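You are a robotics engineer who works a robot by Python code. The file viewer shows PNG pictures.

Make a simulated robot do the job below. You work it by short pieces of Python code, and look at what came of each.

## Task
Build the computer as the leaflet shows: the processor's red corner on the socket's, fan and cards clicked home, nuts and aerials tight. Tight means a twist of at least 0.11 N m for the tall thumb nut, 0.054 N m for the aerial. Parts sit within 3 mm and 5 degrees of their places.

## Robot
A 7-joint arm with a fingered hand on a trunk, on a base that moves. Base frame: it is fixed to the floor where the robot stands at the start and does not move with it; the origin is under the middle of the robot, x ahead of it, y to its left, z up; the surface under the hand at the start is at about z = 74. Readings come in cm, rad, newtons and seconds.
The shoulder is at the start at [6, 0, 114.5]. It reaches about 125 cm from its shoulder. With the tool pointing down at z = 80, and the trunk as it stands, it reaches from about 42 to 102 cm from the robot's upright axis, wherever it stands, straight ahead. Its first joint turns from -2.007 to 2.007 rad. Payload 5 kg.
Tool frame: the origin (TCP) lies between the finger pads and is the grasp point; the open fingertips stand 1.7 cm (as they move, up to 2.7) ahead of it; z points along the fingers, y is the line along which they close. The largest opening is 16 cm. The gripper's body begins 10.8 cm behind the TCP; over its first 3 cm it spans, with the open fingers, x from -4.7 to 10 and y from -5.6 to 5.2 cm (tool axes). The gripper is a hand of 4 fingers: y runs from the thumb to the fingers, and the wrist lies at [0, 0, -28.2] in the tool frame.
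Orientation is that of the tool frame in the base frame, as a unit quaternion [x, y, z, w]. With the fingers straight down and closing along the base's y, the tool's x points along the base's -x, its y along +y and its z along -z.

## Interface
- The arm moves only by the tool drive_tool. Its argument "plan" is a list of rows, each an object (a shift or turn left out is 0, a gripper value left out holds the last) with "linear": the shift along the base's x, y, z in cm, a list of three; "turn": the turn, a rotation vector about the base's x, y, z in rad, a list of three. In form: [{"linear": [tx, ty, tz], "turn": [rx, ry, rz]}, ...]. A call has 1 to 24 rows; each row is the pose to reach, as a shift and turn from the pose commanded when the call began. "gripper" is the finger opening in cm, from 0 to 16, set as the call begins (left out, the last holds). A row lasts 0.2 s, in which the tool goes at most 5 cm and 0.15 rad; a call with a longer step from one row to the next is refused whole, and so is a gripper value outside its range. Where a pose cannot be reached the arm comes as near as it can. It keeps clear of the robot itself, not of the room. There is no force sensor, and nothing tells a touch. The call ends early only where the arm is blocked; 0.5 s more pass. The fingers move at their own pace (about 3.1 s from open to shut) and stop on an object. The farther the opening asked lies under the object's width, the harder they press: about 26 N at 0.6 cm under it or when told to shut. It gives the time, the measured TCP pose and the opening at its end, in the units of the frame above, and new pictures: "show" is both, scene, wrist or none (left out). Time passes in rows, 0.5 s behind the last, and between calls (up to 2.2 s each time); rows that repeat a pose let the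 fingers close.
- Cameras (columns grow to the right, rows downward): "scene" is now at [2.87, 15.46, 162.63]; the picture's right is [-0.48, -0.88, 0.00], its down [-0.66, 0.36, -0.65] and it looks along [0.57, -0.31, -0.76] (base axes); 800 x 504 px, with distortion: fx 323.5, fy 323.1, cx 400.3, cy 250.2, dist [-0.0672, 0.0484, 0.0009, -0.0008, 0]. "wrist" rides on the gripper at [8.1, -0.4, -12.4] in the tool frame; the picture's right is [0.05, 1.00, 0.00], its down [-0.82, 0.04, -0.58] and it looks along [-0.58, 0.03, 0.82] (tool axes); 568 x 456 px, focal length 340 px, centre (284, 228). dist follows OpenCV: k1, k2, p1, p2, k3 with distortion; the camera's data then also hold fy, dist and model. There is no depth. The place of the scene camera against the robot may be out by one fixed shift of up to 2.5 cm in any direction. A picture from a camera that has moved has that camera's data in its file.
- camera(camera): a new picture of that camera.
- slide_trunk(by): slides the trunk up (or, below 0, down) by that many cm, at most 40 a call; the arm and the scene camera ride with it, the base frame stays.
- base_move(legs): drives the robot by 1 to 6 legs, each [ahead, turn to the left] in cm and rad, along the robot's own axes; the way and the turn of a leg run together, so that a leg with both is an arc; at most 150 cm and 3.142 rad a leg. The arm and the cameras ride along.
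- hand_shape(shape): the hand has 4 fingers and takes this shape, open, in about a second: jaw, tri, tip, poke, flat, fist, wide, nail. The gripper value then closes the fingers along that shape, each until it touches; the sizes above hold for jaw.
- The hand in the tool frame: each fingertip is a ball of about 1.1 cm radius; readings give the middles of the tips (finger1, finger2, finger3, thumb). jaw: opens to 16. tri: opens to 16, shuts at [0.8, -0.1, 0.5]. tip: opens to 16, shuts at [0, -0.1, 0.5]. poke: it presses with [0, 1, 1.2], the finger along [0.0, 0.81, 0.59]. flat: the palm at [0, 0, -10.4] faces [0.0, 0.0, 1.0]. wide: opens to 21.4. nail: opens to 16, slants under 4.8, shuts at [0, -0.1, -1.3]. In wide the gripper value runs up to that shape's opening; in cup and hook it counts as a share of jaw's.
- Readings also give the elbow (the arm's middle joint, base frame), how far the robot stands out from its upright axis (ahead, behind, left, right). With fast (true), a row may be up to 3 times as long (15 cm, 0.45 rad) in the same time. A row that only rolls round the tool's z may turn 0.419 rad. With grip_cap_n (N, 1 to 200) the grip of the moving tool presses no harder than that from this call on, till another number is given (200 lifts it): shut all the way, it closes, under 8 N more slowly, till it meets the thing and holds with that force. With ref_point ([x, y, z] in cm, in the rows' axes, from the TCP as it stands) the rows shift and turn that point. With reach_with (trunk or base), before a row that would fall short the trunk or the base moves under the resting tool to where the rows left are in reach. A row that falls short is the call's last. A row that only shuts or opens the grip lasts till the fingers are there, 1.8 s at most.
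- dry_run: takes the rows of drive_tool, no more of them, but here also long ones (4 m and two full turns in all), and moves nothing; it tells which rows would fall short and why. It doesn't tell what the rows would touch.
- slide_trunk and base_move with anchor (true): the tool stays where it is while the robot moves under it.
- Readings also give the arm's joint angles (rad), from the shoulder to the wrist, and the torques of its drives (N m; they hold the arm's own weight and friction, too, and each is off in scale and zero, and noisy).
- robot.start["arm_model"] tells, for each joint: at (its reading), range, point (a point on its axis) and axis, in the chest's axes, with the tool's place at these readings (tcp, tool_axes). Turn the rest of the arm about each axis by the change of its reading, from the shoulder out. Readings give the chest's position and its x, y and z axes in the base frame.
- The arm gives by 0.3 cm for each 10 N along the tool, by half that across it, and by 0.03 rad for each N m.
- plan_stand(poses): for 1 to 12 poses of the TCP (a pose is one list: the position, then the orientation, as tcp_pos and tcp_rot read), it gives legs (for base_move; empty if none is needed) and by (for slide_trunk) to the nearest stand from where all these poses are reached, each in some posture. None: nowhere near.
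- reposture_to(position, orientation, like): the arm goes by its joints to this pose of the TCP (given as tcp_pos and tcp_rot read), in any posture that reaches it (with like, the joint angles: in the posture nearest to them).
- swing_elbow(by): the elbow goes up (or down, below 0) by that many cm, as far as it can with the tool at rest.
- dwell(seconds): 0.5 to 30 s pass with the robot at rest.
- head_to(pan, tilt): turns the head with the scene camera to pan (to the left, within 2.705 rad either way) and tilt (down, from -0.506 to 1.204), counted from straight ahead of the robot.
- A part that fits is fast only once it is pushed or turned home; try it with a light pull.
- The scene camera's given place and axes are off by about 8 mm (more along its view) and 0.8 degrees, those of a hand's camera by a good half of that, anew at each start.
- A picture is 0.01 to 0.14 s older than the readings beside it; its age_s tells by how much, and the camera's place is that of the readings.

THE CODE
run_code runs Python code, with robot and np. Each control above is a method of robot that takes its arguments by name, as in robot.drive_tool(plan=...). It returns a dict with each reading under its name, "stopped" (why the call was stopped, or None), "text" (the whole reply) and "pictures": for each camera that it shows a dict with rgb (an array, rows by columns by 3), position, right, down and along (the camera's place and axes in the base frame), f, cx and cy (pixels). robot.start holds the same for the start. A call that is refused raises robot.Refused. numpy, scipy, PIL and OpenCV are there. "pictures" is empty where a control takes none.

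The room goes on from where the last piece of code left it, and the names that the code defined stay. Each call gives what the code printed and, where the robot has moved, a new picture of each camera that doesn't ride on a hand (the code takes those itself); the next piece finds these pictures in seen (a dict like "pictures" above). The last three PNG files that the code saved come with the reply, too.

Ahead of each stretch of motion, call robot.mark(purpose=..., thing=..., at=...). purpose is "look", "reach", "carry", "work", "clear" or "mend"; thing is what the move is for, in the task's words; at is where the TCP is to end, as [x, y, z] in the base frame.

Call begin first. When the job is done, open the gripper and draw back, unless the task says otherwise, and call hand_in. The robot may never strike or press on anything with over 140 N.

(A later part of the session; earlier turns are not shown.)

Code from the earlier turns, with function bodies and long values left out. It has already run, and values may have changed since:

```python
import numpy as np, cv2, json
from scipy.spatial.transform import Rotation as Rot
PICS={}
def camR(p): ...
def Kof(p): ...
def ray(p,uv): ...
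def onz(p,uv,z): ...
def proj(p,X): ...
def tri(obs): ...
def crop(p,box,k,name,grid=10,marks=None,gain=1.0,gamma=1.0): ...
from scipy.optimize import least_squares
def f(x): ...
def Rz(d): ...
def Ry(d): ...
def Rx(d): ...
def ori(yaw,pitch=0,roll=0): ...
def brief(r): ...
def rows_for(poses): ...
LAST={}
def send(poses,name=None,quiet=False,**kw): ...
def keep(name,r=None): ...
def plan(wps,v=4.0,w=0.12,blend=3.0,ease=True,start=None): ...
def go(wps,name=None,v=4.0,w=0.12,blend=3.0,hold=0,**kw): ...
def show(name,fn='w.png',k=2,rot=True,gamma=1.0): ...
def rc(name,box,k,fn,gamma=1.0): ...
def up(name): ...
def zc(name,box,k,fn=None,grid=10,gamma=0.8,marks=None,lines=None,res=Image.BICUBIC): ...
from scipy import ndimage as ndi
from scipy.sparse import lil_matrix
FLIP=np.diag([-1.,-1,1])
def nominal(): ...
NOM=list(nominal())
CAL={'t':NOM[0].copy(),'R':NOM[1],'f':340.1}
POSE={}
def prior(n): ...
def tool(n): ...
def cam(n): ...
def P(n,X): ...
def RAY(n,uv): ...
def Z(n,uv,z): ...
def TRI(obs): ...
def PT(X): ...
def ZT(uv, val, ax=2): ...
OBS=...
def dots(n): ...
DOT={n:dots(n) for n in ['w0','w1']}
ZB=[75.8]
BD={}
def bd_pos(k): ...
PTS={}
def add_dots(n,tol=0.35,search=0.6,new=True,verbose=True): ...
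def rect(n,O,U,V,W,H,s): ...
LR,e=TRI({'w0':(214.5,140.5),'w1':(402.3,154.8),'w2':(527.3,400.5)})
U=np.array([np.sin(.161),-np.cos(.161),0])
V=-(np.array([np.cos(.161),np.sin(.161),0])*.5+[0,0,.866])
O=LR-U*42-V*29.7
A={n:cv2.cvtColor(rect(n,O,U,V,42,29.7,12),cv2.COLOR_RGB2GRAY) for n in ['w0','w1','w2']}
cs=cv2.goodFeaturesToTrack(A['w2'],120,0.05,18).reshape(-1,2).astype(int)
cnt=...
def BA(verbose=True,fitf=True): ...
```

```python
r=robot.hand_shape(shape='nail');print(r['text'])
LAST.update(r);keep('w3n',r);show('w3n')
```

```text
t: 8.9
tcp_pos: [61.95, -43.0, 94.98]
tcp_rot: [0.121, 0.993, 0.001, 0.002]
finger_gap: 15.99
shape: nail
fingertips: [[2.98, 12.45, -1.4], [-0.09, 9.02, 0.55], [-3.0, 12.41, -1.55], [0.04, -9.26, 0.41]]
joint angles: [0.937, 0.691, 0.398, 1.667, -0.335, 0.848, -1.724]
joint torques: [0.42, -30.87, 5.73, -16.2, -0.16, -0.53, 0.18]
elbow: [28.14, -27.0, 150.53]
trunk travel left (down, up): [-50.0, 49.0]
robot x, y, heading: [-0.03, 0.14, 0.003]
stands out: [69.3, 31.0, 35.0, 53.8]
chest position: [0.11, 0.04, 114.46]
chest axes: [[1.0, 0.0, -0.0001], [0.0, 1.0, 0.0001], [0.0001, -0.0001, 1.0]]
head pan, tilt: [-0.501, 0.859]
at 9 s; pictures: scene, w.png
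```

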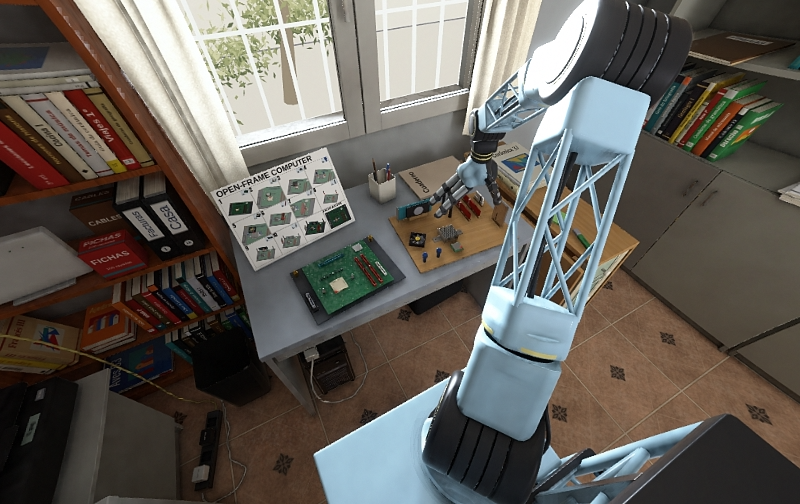

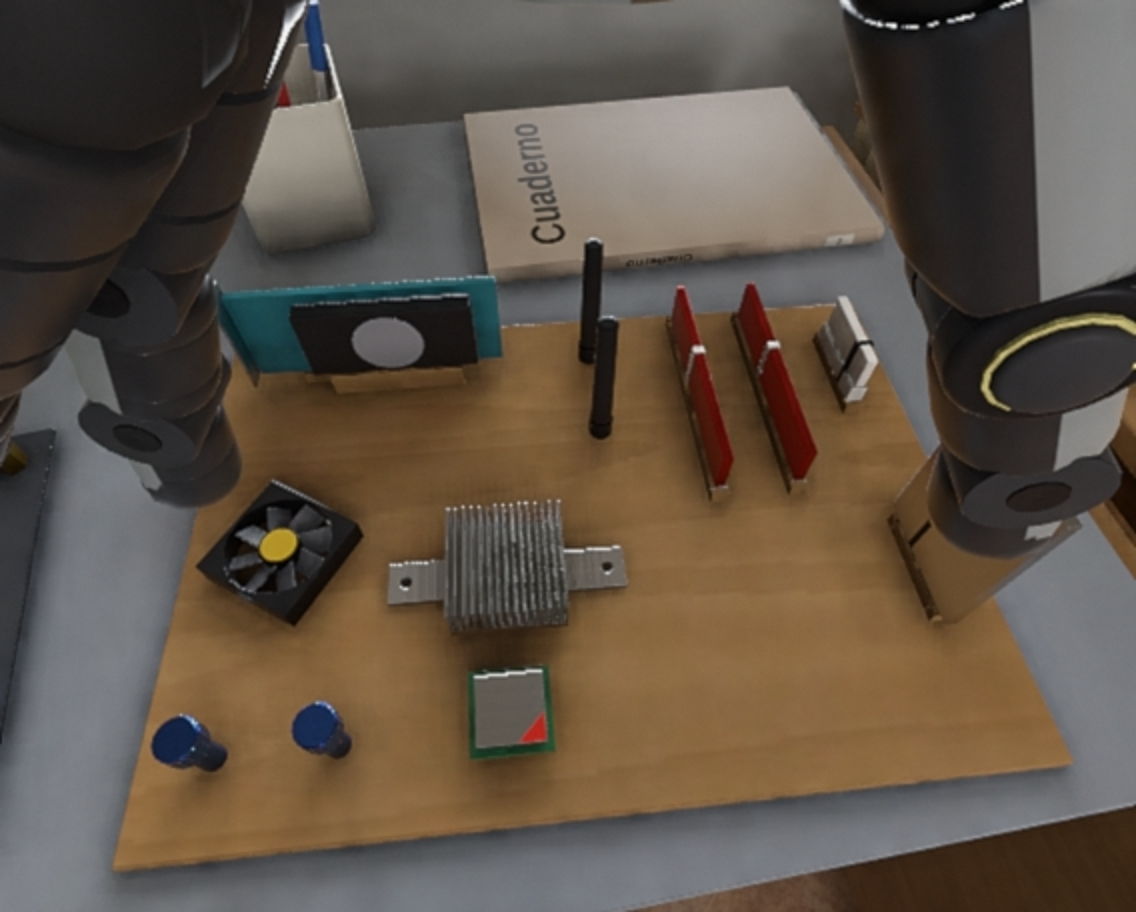

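```python
robot.mark(purpose='reach',thing='processor',at=[62.3,-40.3,76])
r=go([([62.3,-40.32,84],ori(-4)),([62.3,-40.32,81],ori(-4))],'w4',v=1.6,gripper=4.8,grip_cap_n=6)
print(r['fingertips']);show('w4',gamma=0.75)
```

```text
t 11.5 stop None tcp [62.25, -40.24, 80.79] err [-0.05  0.08 -0.21] rerr [0.002 0.004 0.004] gap 5.03 
  q [0.876, 0.869, 0.354, 1.712, -0.456, 0.644, -1.773] tau [0.19, -33.2, 5.95, -13.19, -0.24, -0.58, 0.22]
[[2.94, 12.41, -1.38], [-0.05, 3.38, -1.18], [-3.01, 12.43, -1.45], [-0.02, -3.86, -1.03]]
at 11 s; pictures: scene, w.png
```

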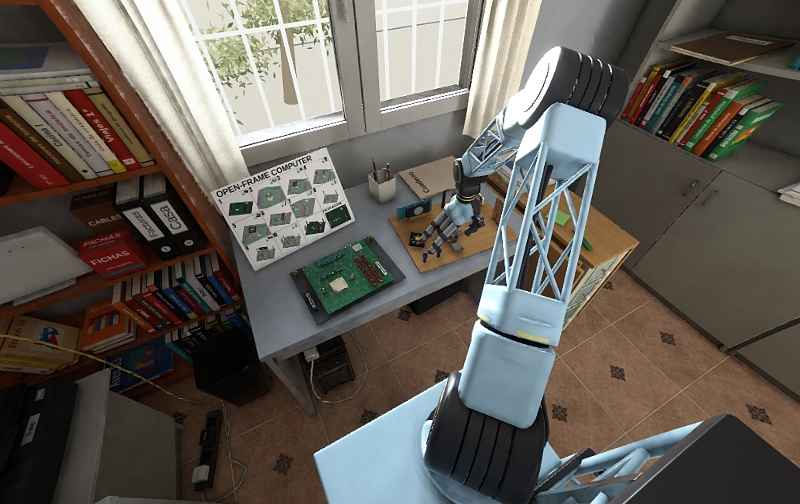

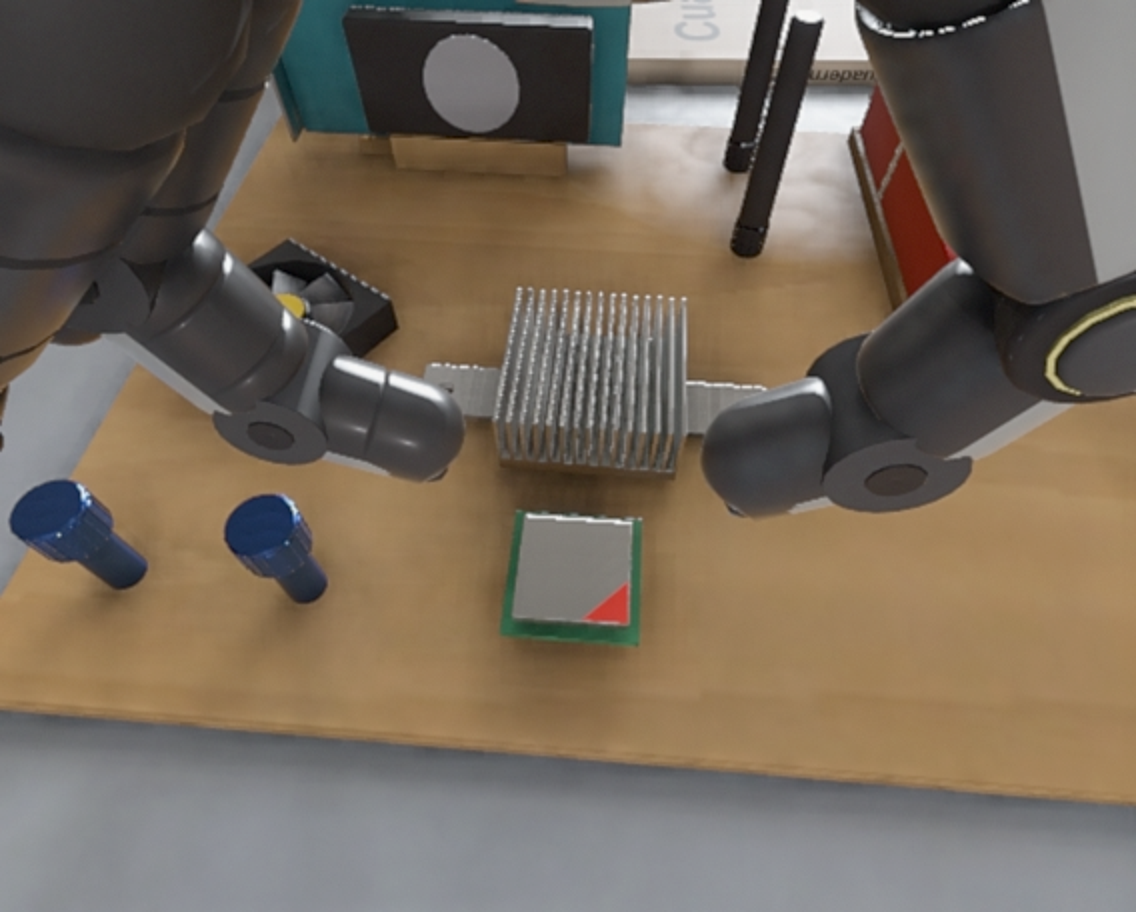

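```python
tp=PICS['w4']['tips']
def circ(c,r):
    c=np.array(c);v=c-CAL['t'];v/=np.linalg.norm(v);a=np.cross(v,[0,1,0]);a/=np.linalg.norm(a);b=np.cross(v,a)
    return PT(np.array([c+r*(np.cos(t)*a+np.sin(t)*b) for t in np.linspace(0,2*np.pi,40)]))
zc('w4',(90,150,250,260),8,'a.png',gamma=0.6,lines=[circ(tp[1],1.1)])
zc('w4',(335,165,495,275),8,'b.png',gamma=0.6,lines=[circ(tp[3],1.1)])
zc('w4',(235,135,365,330),6,'c.png',gamma=0.8)
for nm,uv,x in [('dip',(135,217.5),1.1),('pip',(43,147),1.1),('nailF',(221,238),0.3),('nailT',(366,256),0.3),('tdip',(448,240),1.2),('back',(107,209),0.7),('back2',(58,172),0.7)]: print(nm,ZT(uv,x,0))
```

```text
dip [ 1.1    5.544 -2.366]
pip [ 1.1    7.039 -5.649]
nailF [ 0.3    2.863 -0.014]
nailT [ 0.3   -3.559  0.864]
tdip [ 1.2   -5.834 -2.085]
back [ 0.7    6.775 -2.26 ]
back2 [ 0.7    7.591 -4.181]
at 11 s; pictures: a.png, b.png, c.png
```

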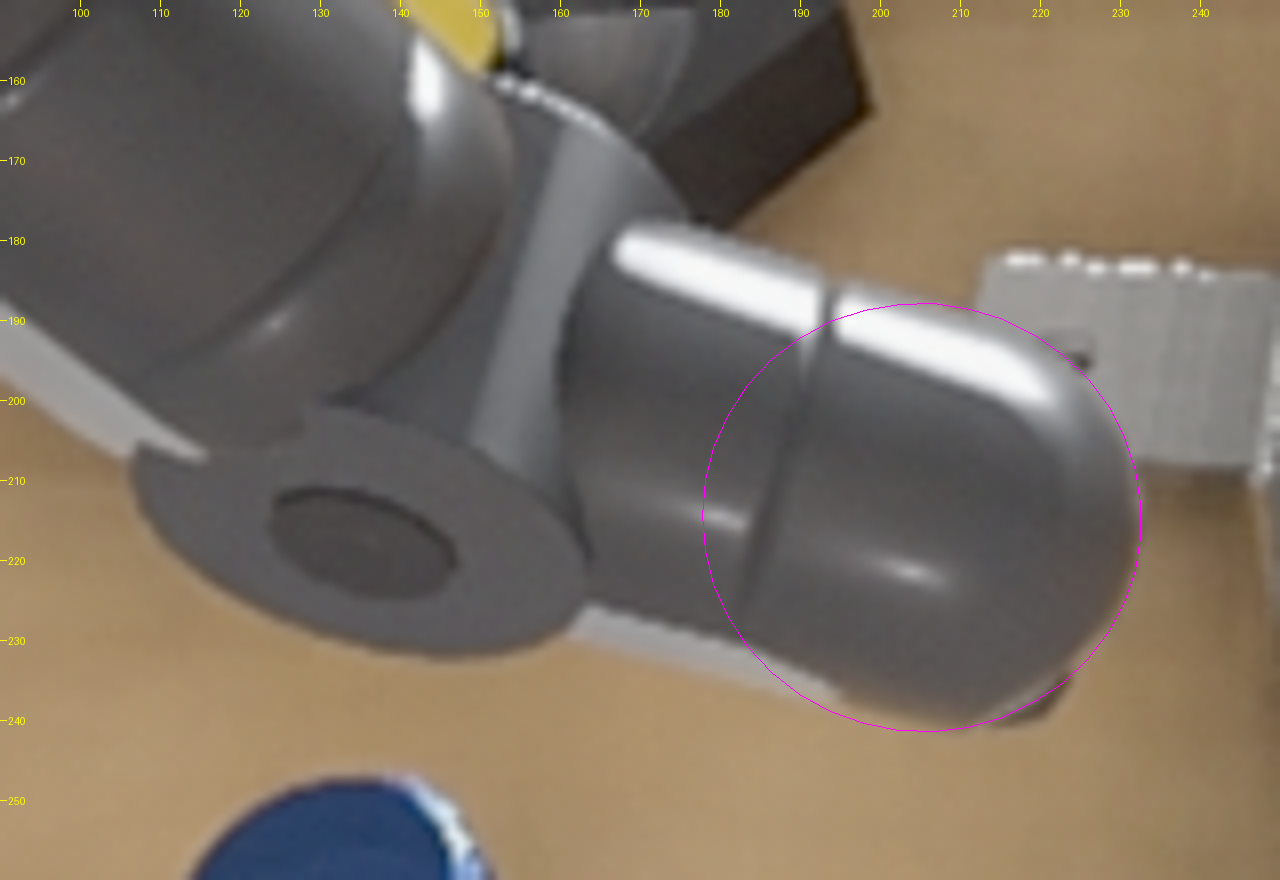

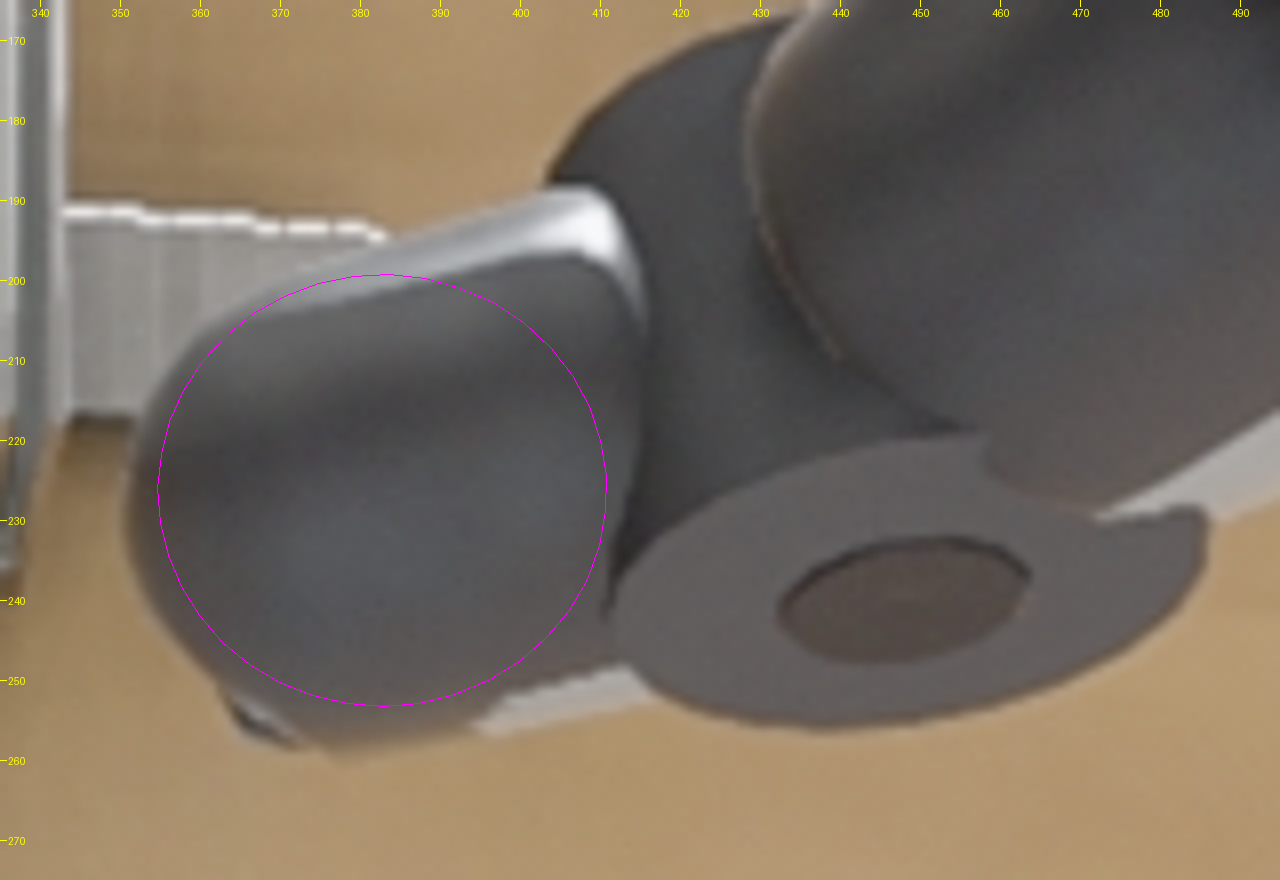

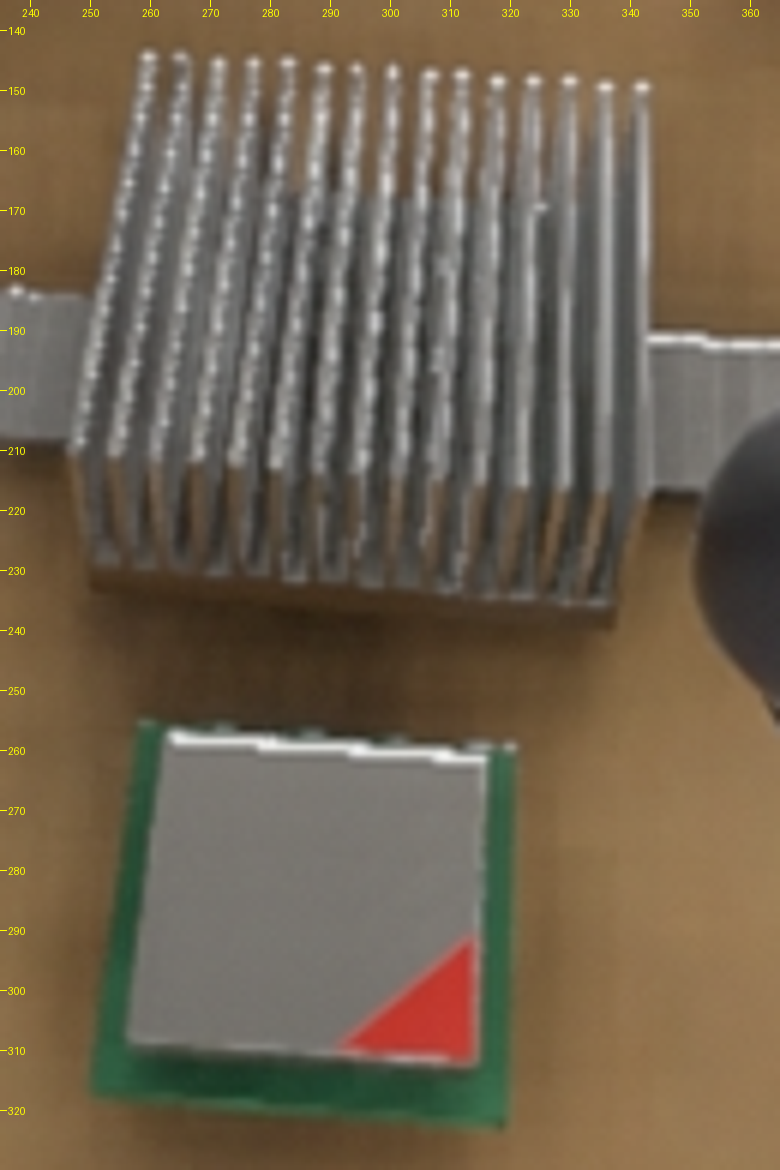

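```python
for k,uv in dict(redc=(314.0,312.0),lidBL=(256.2,309.2),redt=(314.3,290.3),redl=(291.2,309.5),finTL=(259.8,144.5),finTR=(342.0,149.5),gfan=(235.7,41.5),gBR=(310.5,73)).items(): OBS[k]['w4']=uv
OBS['pBL']={'w3':(235.0,379.4),'w0':(377.3,345.1),'w4':(249.8,317.3)}
OBS['pBR']={'w3':(278.0,375.6),'w0':(411.0,350.0),'w4':(319.7,323.3)}
OBS['pTL']={'w3':(234.3,335.7),'w0':(376.5,312.1),'w4':(258.2,254.8)}
OBS['pTR']={'w3':(274.4,332.1),'w4':(321.0,259.2)}
BA()
for k in ['redc','lidBL','redt','redl','pBL','pBR','pTL','pTR','finTL','finTR','holeL','holeR','trayBL','nutA','nutB']: print(k,PTS[k])
zl=np.mean([PTS[k][2] for k in ['redc','lidBL','redt','redl']])
L=np.array([Z('w4',uv,zl) for uv in [(256.2,309.2),(314.5,312.5),(316.3,261.2),(262.7,257.2)]]);print(L,L.mean(0))
zc('w4',(0,230,180,310),7,'a.png',gamma=0.6)
```

```text
mount [  8.184  -0.308 -12.5  ] d [0.167 0.028 0.008] sd [0.144 0.224 0.195] rot [-0.013 -0.    -0.007] sd [0.003 0.002 0.002] f 340.05 zb 75.742 0.224 med px 0.06 n 208
pose corr rms [0.022 0.02  0.017 0.001 0.001 0.001]
bad []
redc [ 60.504 -41.699  76.316]
lidBL [ 60.772 -38.669  76.1  ]
redt [ 61.721 -41.793  76.294]
redl [ 60.607 -40.515  76.397]
pBL [ 60.486 -38.323  75.707]
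pBR [ 60.149 -42.036  75.629]
pTL [ 64.336 -38.637  75.651]
pTR [ 63.931 -42.361  75.771]
finTL [ 72.44  -38.572  77.012]
finTR [ 71.824 -44.253  77.054]
holeL [ 69.651 -35.883  74.923]
holeR [ 68.59  -46.243  74.947]
trayBL [ 59.332 -23.229  74.467]
nutA [ 62.817 -27.011  78.465]
nutB [ 62.404 -32.455  78.223]
[[ 60.698 -38.689  76.276]
 [ 60.492 -41.729  76.276]
 [ 63.523 -42.015  76.276]
 [ 63.811 -38.949  76.276]] [ 62.131 -40.346  76.276]
at 11 s; pictures: a.png
```

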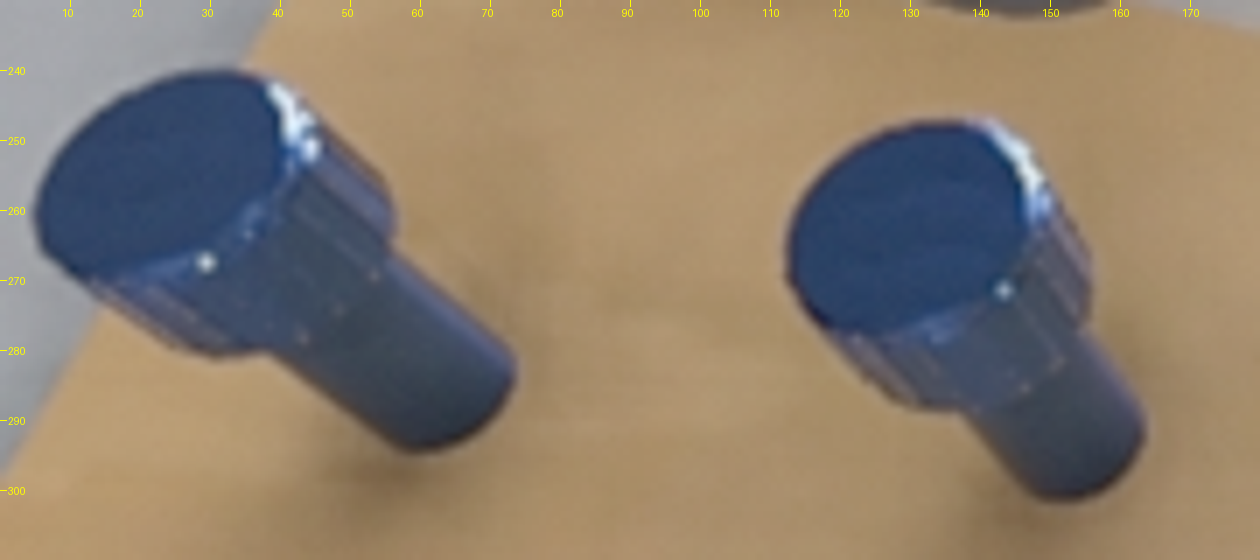

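```python
r=go([([62.22,-40.28,75.75],ori(-4.5))],'w5',v=1.0,gripper=3.9)
print(r['fingertips'],prior('w5')[0]);show('w5',gamma=0.75)
```

```text
t 13.3 stop None tcp [62.3, -40.27, 75.58] err [ 0.08  0.01 -0.17] rerr [0.002 0.004 0.003] gap 3.96 
  q [0.852, 0.946, 0.318, 1.695, -0.478, 0.583, -1.747] tau [0.06, -34.15, 5.57, -12.36, -0.24, -0.55, 0.21]
[[2.98, 12.53, -1.55], [-0.1, 2.99, -1.26], [-2.98, 12.49, -1.54], [0.07, -3.2, -1.37]] [ 62.317 -40.208  75.636]
at 13 s; pictures: scene, w.png
```

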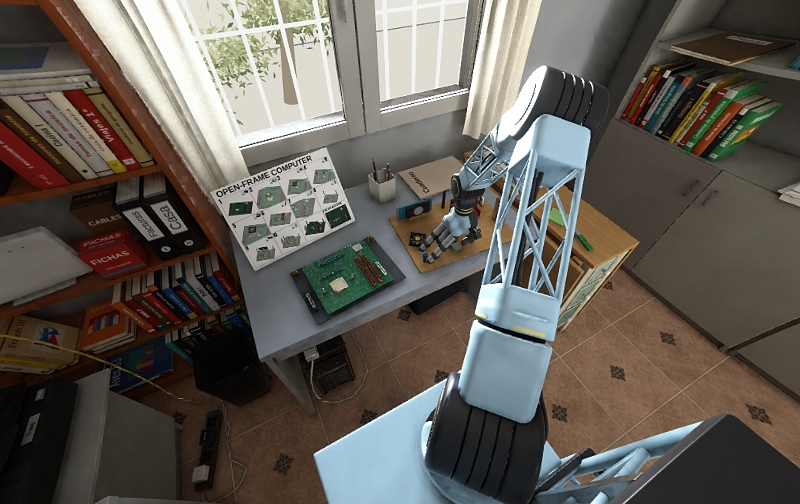

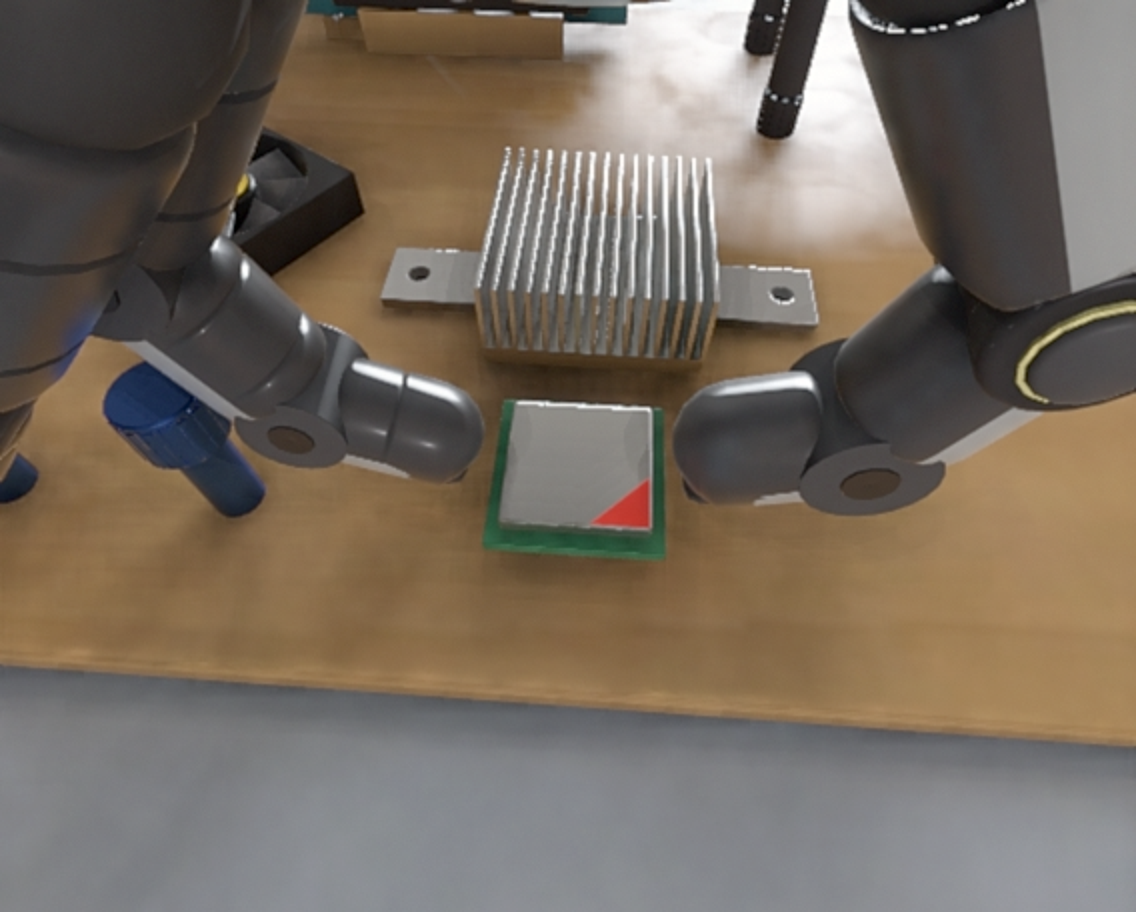

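```python
zc('w5',(225,185,365,290),10,'a.png',gamma=0.8)
zc('w5',(180,60,420,195),6,'b.png',gamma=0.8)
```

```text
at 13 s; pictures: a.png, b.png
```

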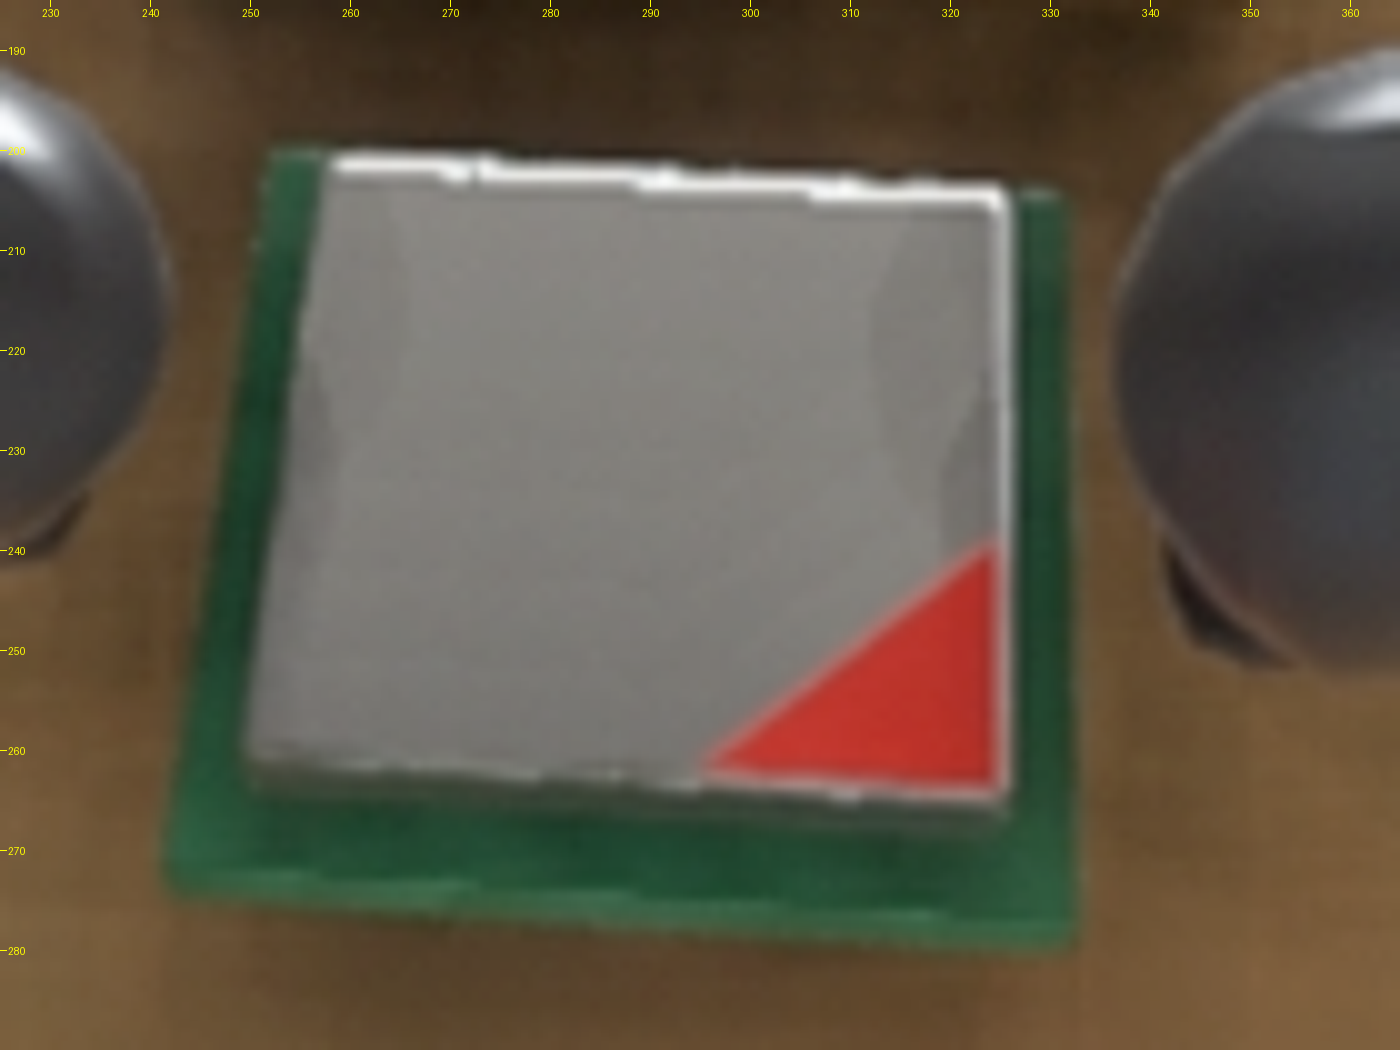

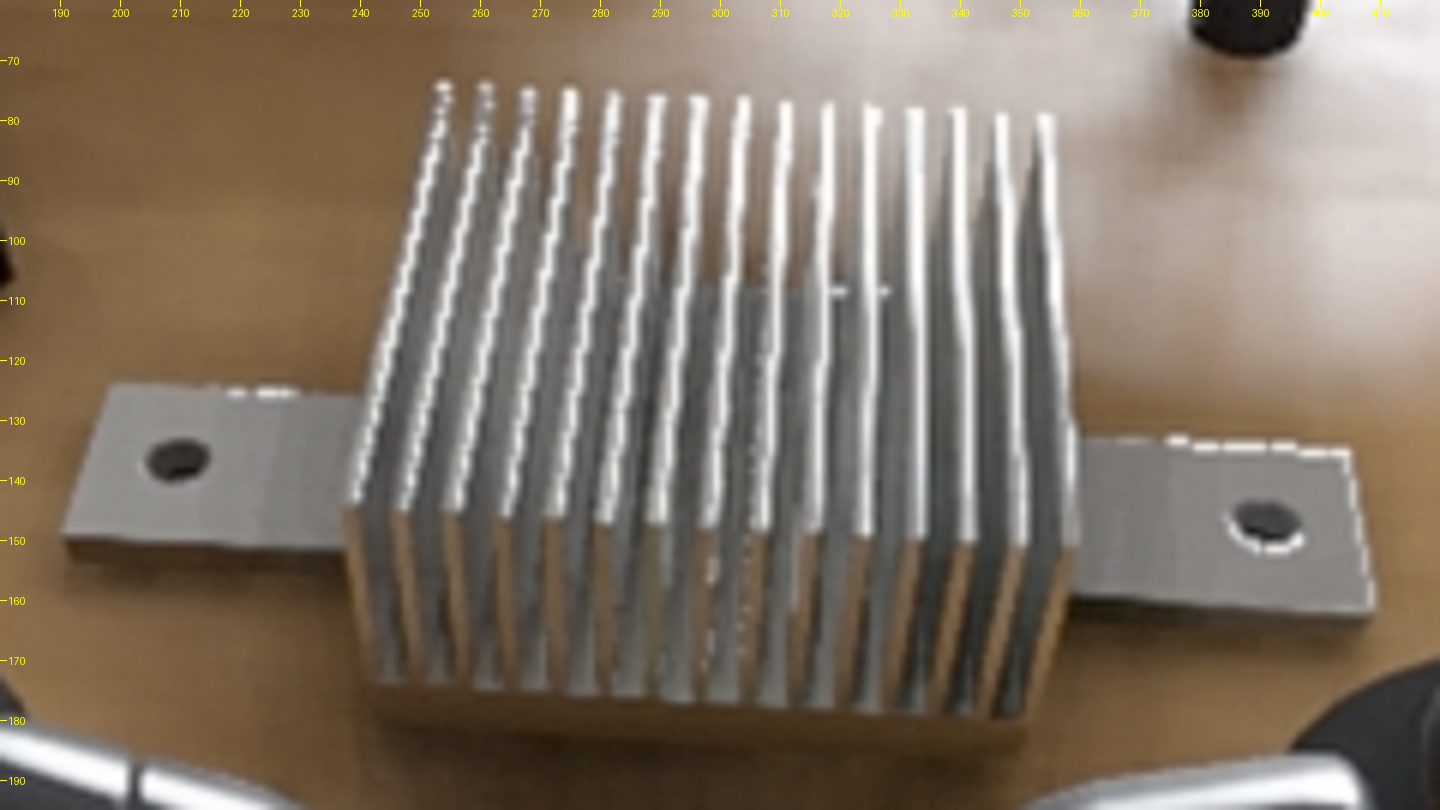

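```python
for k,uv in dict(redc=(324.7,264.0),lidBL=(249.3,261.3),redt=(324.7,238.3),redl=(294.7,262.0),finTL=(253.9,74.3),finTR=(354.2,79.5),holeL=(209.6,136.7),holeR=(390.8,147.5),earBL=(190.2,149.3),earBR=(409.3,162.0),pBL=(241.5,274.5),pBR=(333,280.3),pTL=(252,199.6),pTR=(332,204)).items(): OBS[k]['w5']=uv
OBS['finBL']={'w5':(238.8,144.0),'w4':(247.3,210.5),'w3':(222.8,308.3),'w0':(372.0,290.0)}
OBS['finBR']={'w5':(358.6,150.3),'w4':(342.5,217.3),'w0':(420.5,297.7)}
BA()
def toT(n,X):
    t,R=tool(n);return R.inv().apply(np.array(X)-t)
for k in ['redc','lidBL','redt','redl','pBL','pBR','pTL','pTR','finTL','finTR','finBL','finBR','holeL','holeR','earBL','earBR']: print(k,PTS[k],toT('w5',PTS[k]))
print(tool('w5')[0])
```

```text
mount [  8.147  -0.284 -12.486] d [0.132 0.036 0.037] sd [0.137 0.22  0.192] rot [-0.012 -0.001 -0.007] sd [0.002 0.002 0.002] f 340.08 zb 75.742 0.221 med px 0.08 n 229
pose corr rms [0.022 0.018 0.017 0.001 0.001 0.   ]
bad []
redc [ 60.595 -41.675  76.233] [ 1.597 -1.575 -0.598]
lidBL [ 60.85  -38.655  76.072] [ 1.568  1.456 -0.432]
redt [ 61.815 -41.775  76.213] [ 0.373 -1.584 -0.583]
redl [ 60.714 -40.491  76.234] [ 1.567 -0.386 -0.596]
pBL [ 60.639 -38.283  75.366] [1.803 1.81  0.276]
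pBR [ 60.249 -42.041  75.482] [ 1.912 -1.968  0.154]
pTL [ 64.414 -38.611  75.622] [-1.985  1.765  0.004]
pTR [ 64.02  -42.348  75.714] [-1.87  -1.991 -0.094]
finTL [ 72.504 -38.541  77.018] [-10.041   2.443  -1.425]
finTR [ 71.927 -44.23   77.009] [-9.891 -3.274 -1.426]
finBL [ 66.654 -37.986  77.052] [-4.166  2.559 -1.434]
finBR [ 65.974 -43.596  77.207] [-3.907 -3.086 -1.598]
holeL [ 69.778 -35.885  74.84 ] [-7.133  4.883  0.77 ]
holeR [ 68.713 -46.241  74.846] [-6.845 -5.524  0.746]
earBL [ 68.842 -34.886  74.756] [-6.125  5.809  0.86 ]
earBR [ 67.544 -47.03   74.853] [-5.739 -6.398  0.742]
[ 62.303 -40.223  75.631]
at 13 s; pictures: none, as the robot has not moved
```

```python
p=np.array([62.2,-40.28,75.43])
r=send([(p,ori(-4.5))],quiet=True)
r=send([(p,ori(-4.5))]*3,'w6',gripper=0,grip_cap_n=6)
print(r['fingertips'],prior('w6')[0]);zc('w6',(170,150,410,310),5,'a.png')
```

```text
t 15.2 stop None tcp [62.18, -40.26, 75.41] err [-0.02  0.02 -0.02] rerr [0.002 0.002 0.003] gap 3.01 
  q [0.852, 0.948, 0.316, 1.696, -0.48, 0.578, -1.745] tau [0.37, -32.85, 5.37, -11.91, -0.24, -0.49, 0.19]
[[3.06, 11.38, -0.61], [0.07, 2.4, -1.31], [-2.98, 11.41, -0.63], [0.04, -2.79, -1.54]] [ 62.147 -40.272  75.426]
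at 15 s; pictures: scene, a.png
```

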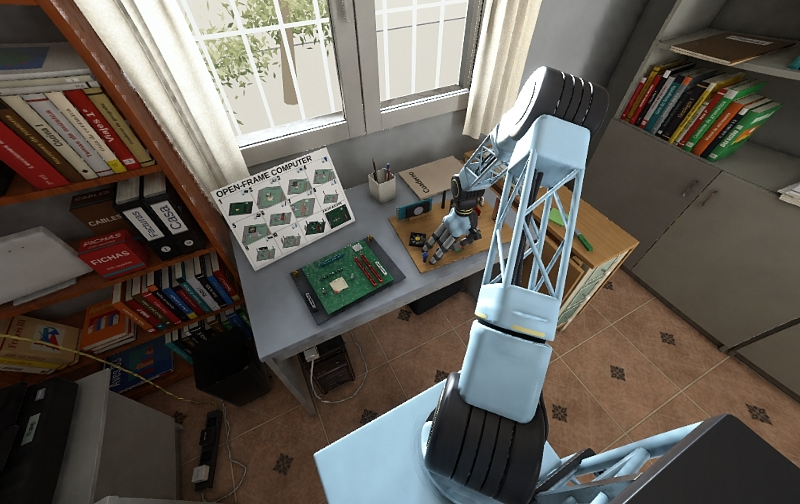

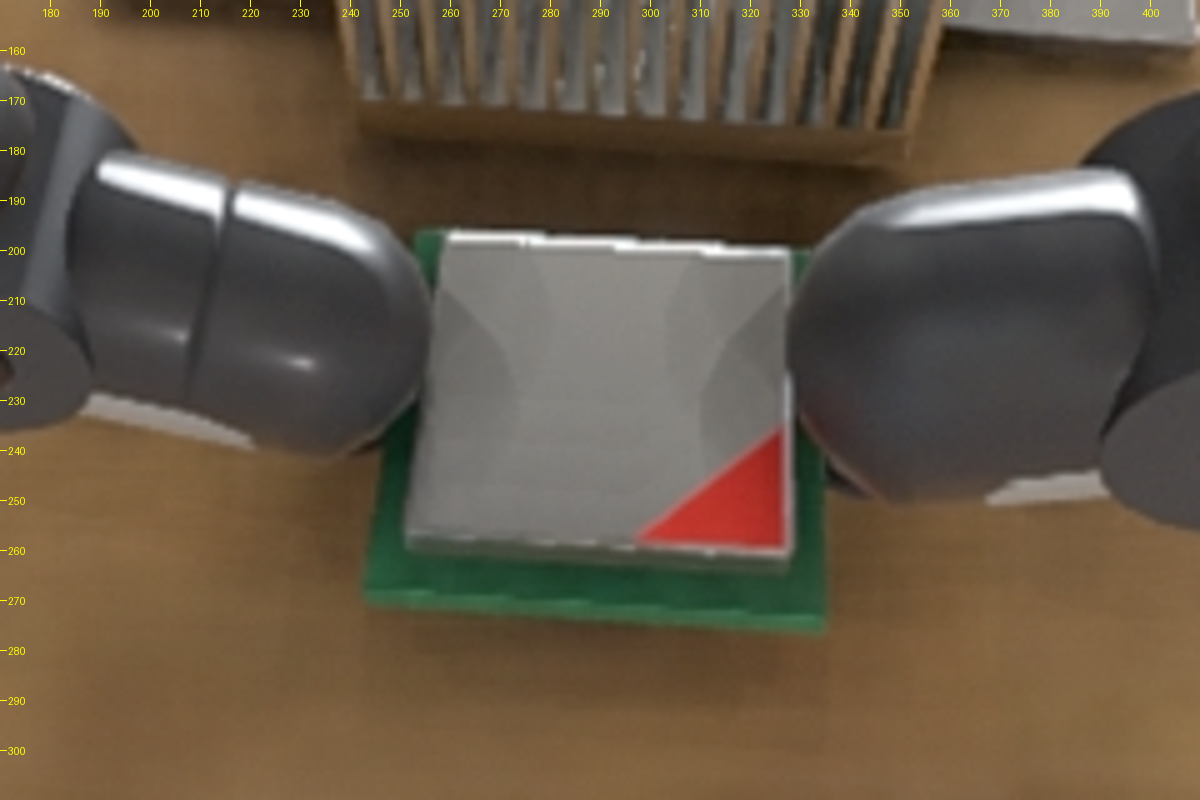

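```python
robot.mark(purpose='carry',thing='processor',at=[67,4,76.3])
r=go([([62.2,-40.28,80.5],ori(-4.5))],'w7',v=0.9)
print(r['fingertips'],prior('w7')[0]);show('w7',gamma=0.75);zc('w7',(170,150,410,310),5,'a.png')
```

```text
t 17.3 stop None tcp [62.1, -40.32, 80.55] err [-0.1  -0.04  0.05] rerr [0.002 0.002 0.003] gap 2.51 
  q [0.874, 0.871, 0.349, 1.716, -0.456, 0.637, -1.765] tau [0.09, -32.6, 6.36, -13.87, -0.21, -0.46, 0.15]
[[3.01, 10.17, 0.21], [0.01, 2.18, -1.15], [-2.99, 10.3, 0.06], [-0.04, -2.72, -1.39]] [ 62.081 -40.323  80.569]
at 17 s; pictures: scene, w.png, a.png
```

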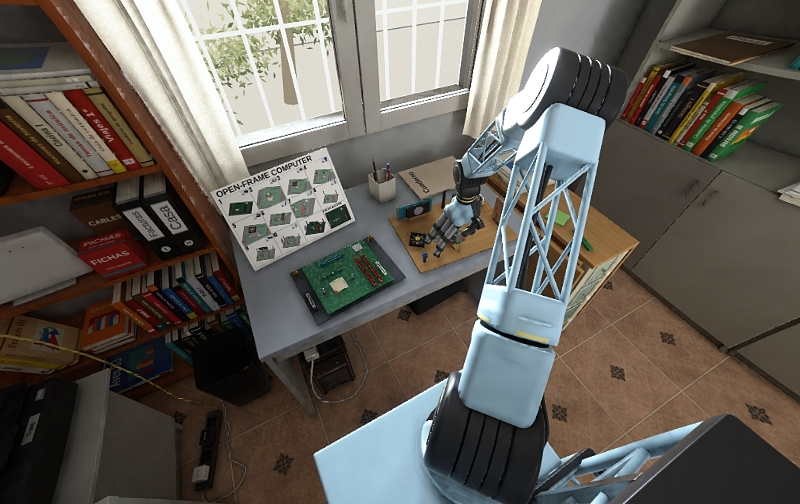

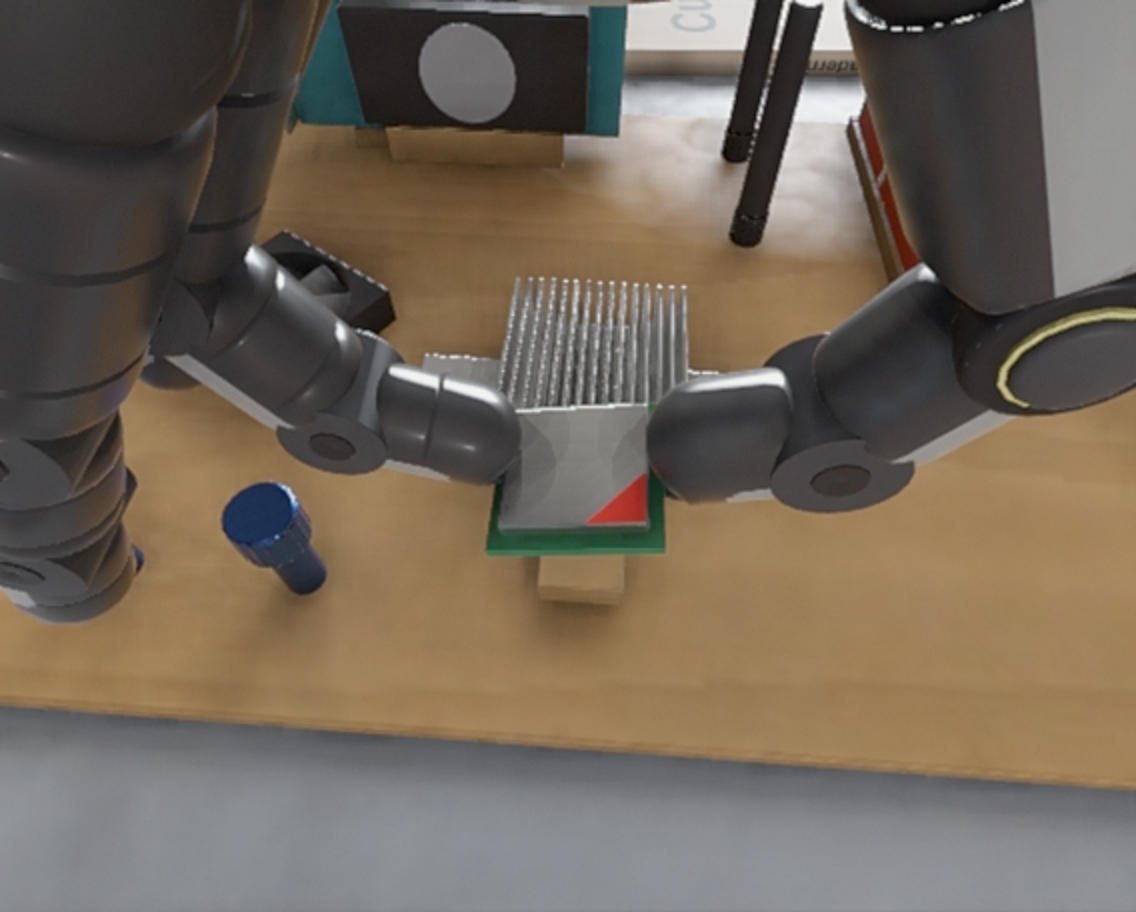

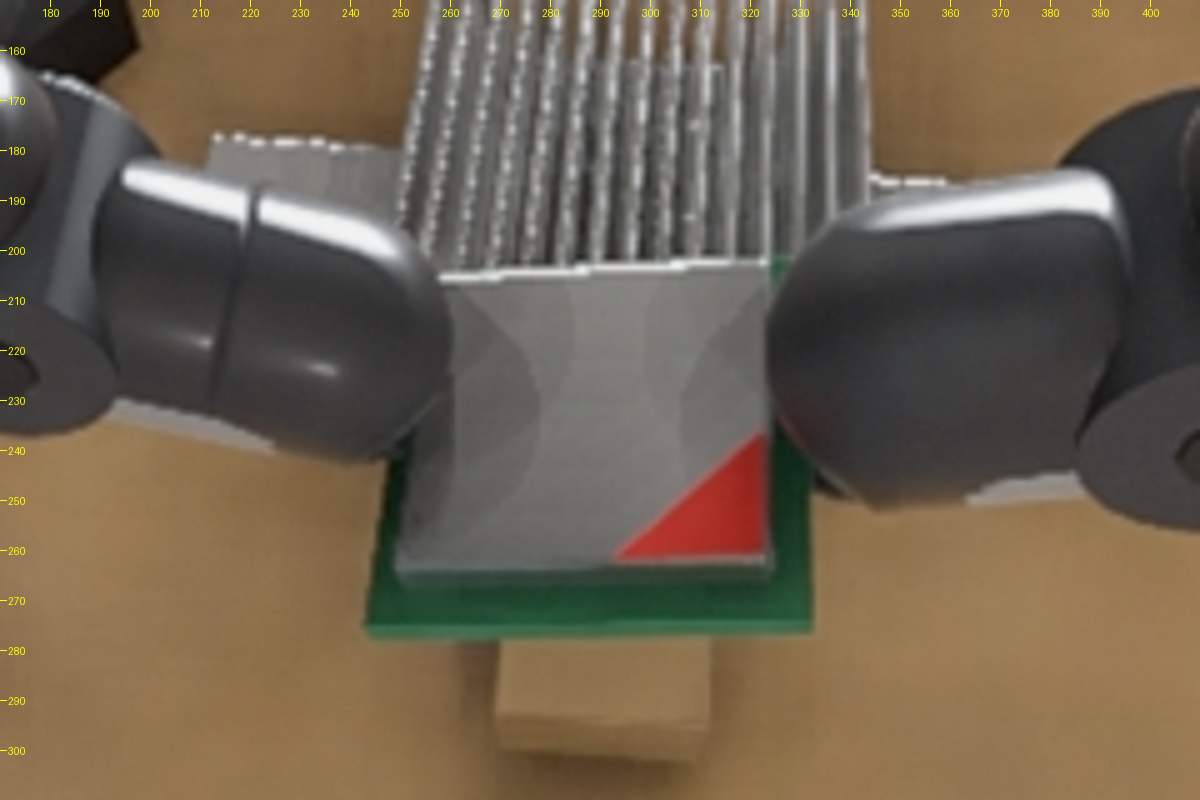

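```python
def pnp(M,UV,x0,proj=PT,w=None,pri=None):
    M=np.array(M,float);UV=np.array(UV,float)
    def f(x):
        e=(proj(Rot.from_rotvec(x[3:]).apply(M)+x[:3])-UV).ravel()
        return e if pri is None else np.r_[e,(x-x0)/np.array(pri)*0.4]
    r=least_squares(f,np.array(x0,float));sd=np.sqrt(np.diag(np.linalg.inv(r.jac.T@r.jac)))*0.4
    print('pos',r.x[:3],'rot deg',np.degrees(r.x[3:]),'sd',sd[:3],np.degrees(sd[3:]),'res',np.abs(r.fun).max().round(2));return r.x
a=1.55;b=1.875
CPUM=[(a,a,-.58),(a,-a,-.58),(-a,-a,-.58),(b,b,0),(b,-b,0),(a-.04,-.33,-.58),(.33,-a+.04,-.58)]
x5=pnp(CPUM,[(249.3,261.3),(326,264.8),(326,203.8),(241.5,274.5),(333,280.3),(294.7,262.0),(324.7,238.3)],np.zeros(6))
x7=pnp(CPUM,[(249.2,264.0),(324.4,262.4),(324.0,201.6),(243.2,278.2),(332.8,276.4),(292,262.6),(323,236.2)],np.zeros(6))
for z in [75.95,76.1]:
    S=np.array([Z('w1',uv,z) for uv in [(229.8,288.7),(275.2,290.7),(272.7,336.7),(223.6,335.0)]]);print(S,S.mean(0))
print(Z('w1',(238.7,223),76.4),Z('w1',(321,226),76.4),Z('w1',(198.5,309),75.8),Z('w1',(301.5,313),75.8))
```

```text
pos [ 0.022 -0.116  0.099] rot deg [ 2.301 -0.111  0.957] sd [0.03  0.012 0.045] [0.84  0.721 0.376] res 1.13
pos [-0.008 -0.128  0.2  ] rot deg [10.803  0.283  0.882] sd [0.031 0.013 0.044] [0.766 0.713 0.371] res 1.24
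[[69.355  6.58  75.95 ]
 [69.766  1.738 75.95 ]
 [64.903  1.286 75.95 ]
 [64.436  6.111 75.95 ]] [67.115  3.929 75.95 ]
[[69.291  6.547 76.1  ]
 [69.7    1.726 76.1  ]
 [64.858  1.276 76.1  ]
 [64.393  6.08  76.1  ]] [67.061  3.907 76.1  ]
[77.631  7.276 76.4  ] [78.511 -2.521 76.4  ] [66.768  9.325 75.8  ] [67.739 -1.289 75.8  ]
at 17 s; pictures: none, as the robot has not moved
```

```python
def tool_for(pobj,Robj,x):
    R=Robj*Rot.from_rotvec(x[3:]).inv(); return np.array(pobj)-R.apply(x[:3]),R
xin=x7.copy();xin[3]=np.radians(10);xin[4]=0
pt,Rt=tool_for([67.09,3.92,83],ori(-84.8),xin);print(pt)
r=go([([62.5,-37,85],ori(-7)),([66,-3,86],ori(-78,0,5)),(pt,Rt)],'w8',v=3.0,w=0.09)
print(r['fingertips'],prior('w8')[0]);show('w8',gamma=0.75)
```

```text
[67.179  3.938 83.219]
t 21.8 stop None tcp [67.17, 3.95, 83.37] err [-0.01  0.01  0.15] rerr [0.002 0.    0.   ] gap 2.51 
  q [-0.073, 0.654, -0.012, 2.07, 0.061, 0.243, -0.103] tau [0.08, -28.17, -0.13, -11.88, -0.18, -1.09, 0.16]
[[2.98, 9.33, 0.41], [0.01, 2.18, -1.15], [-3.02, 9.53, 0.38], [-0.04, -2.72, -1.39]] [67.248  4.061 83.259]
at 22 s; pictures: scene, w.png
```

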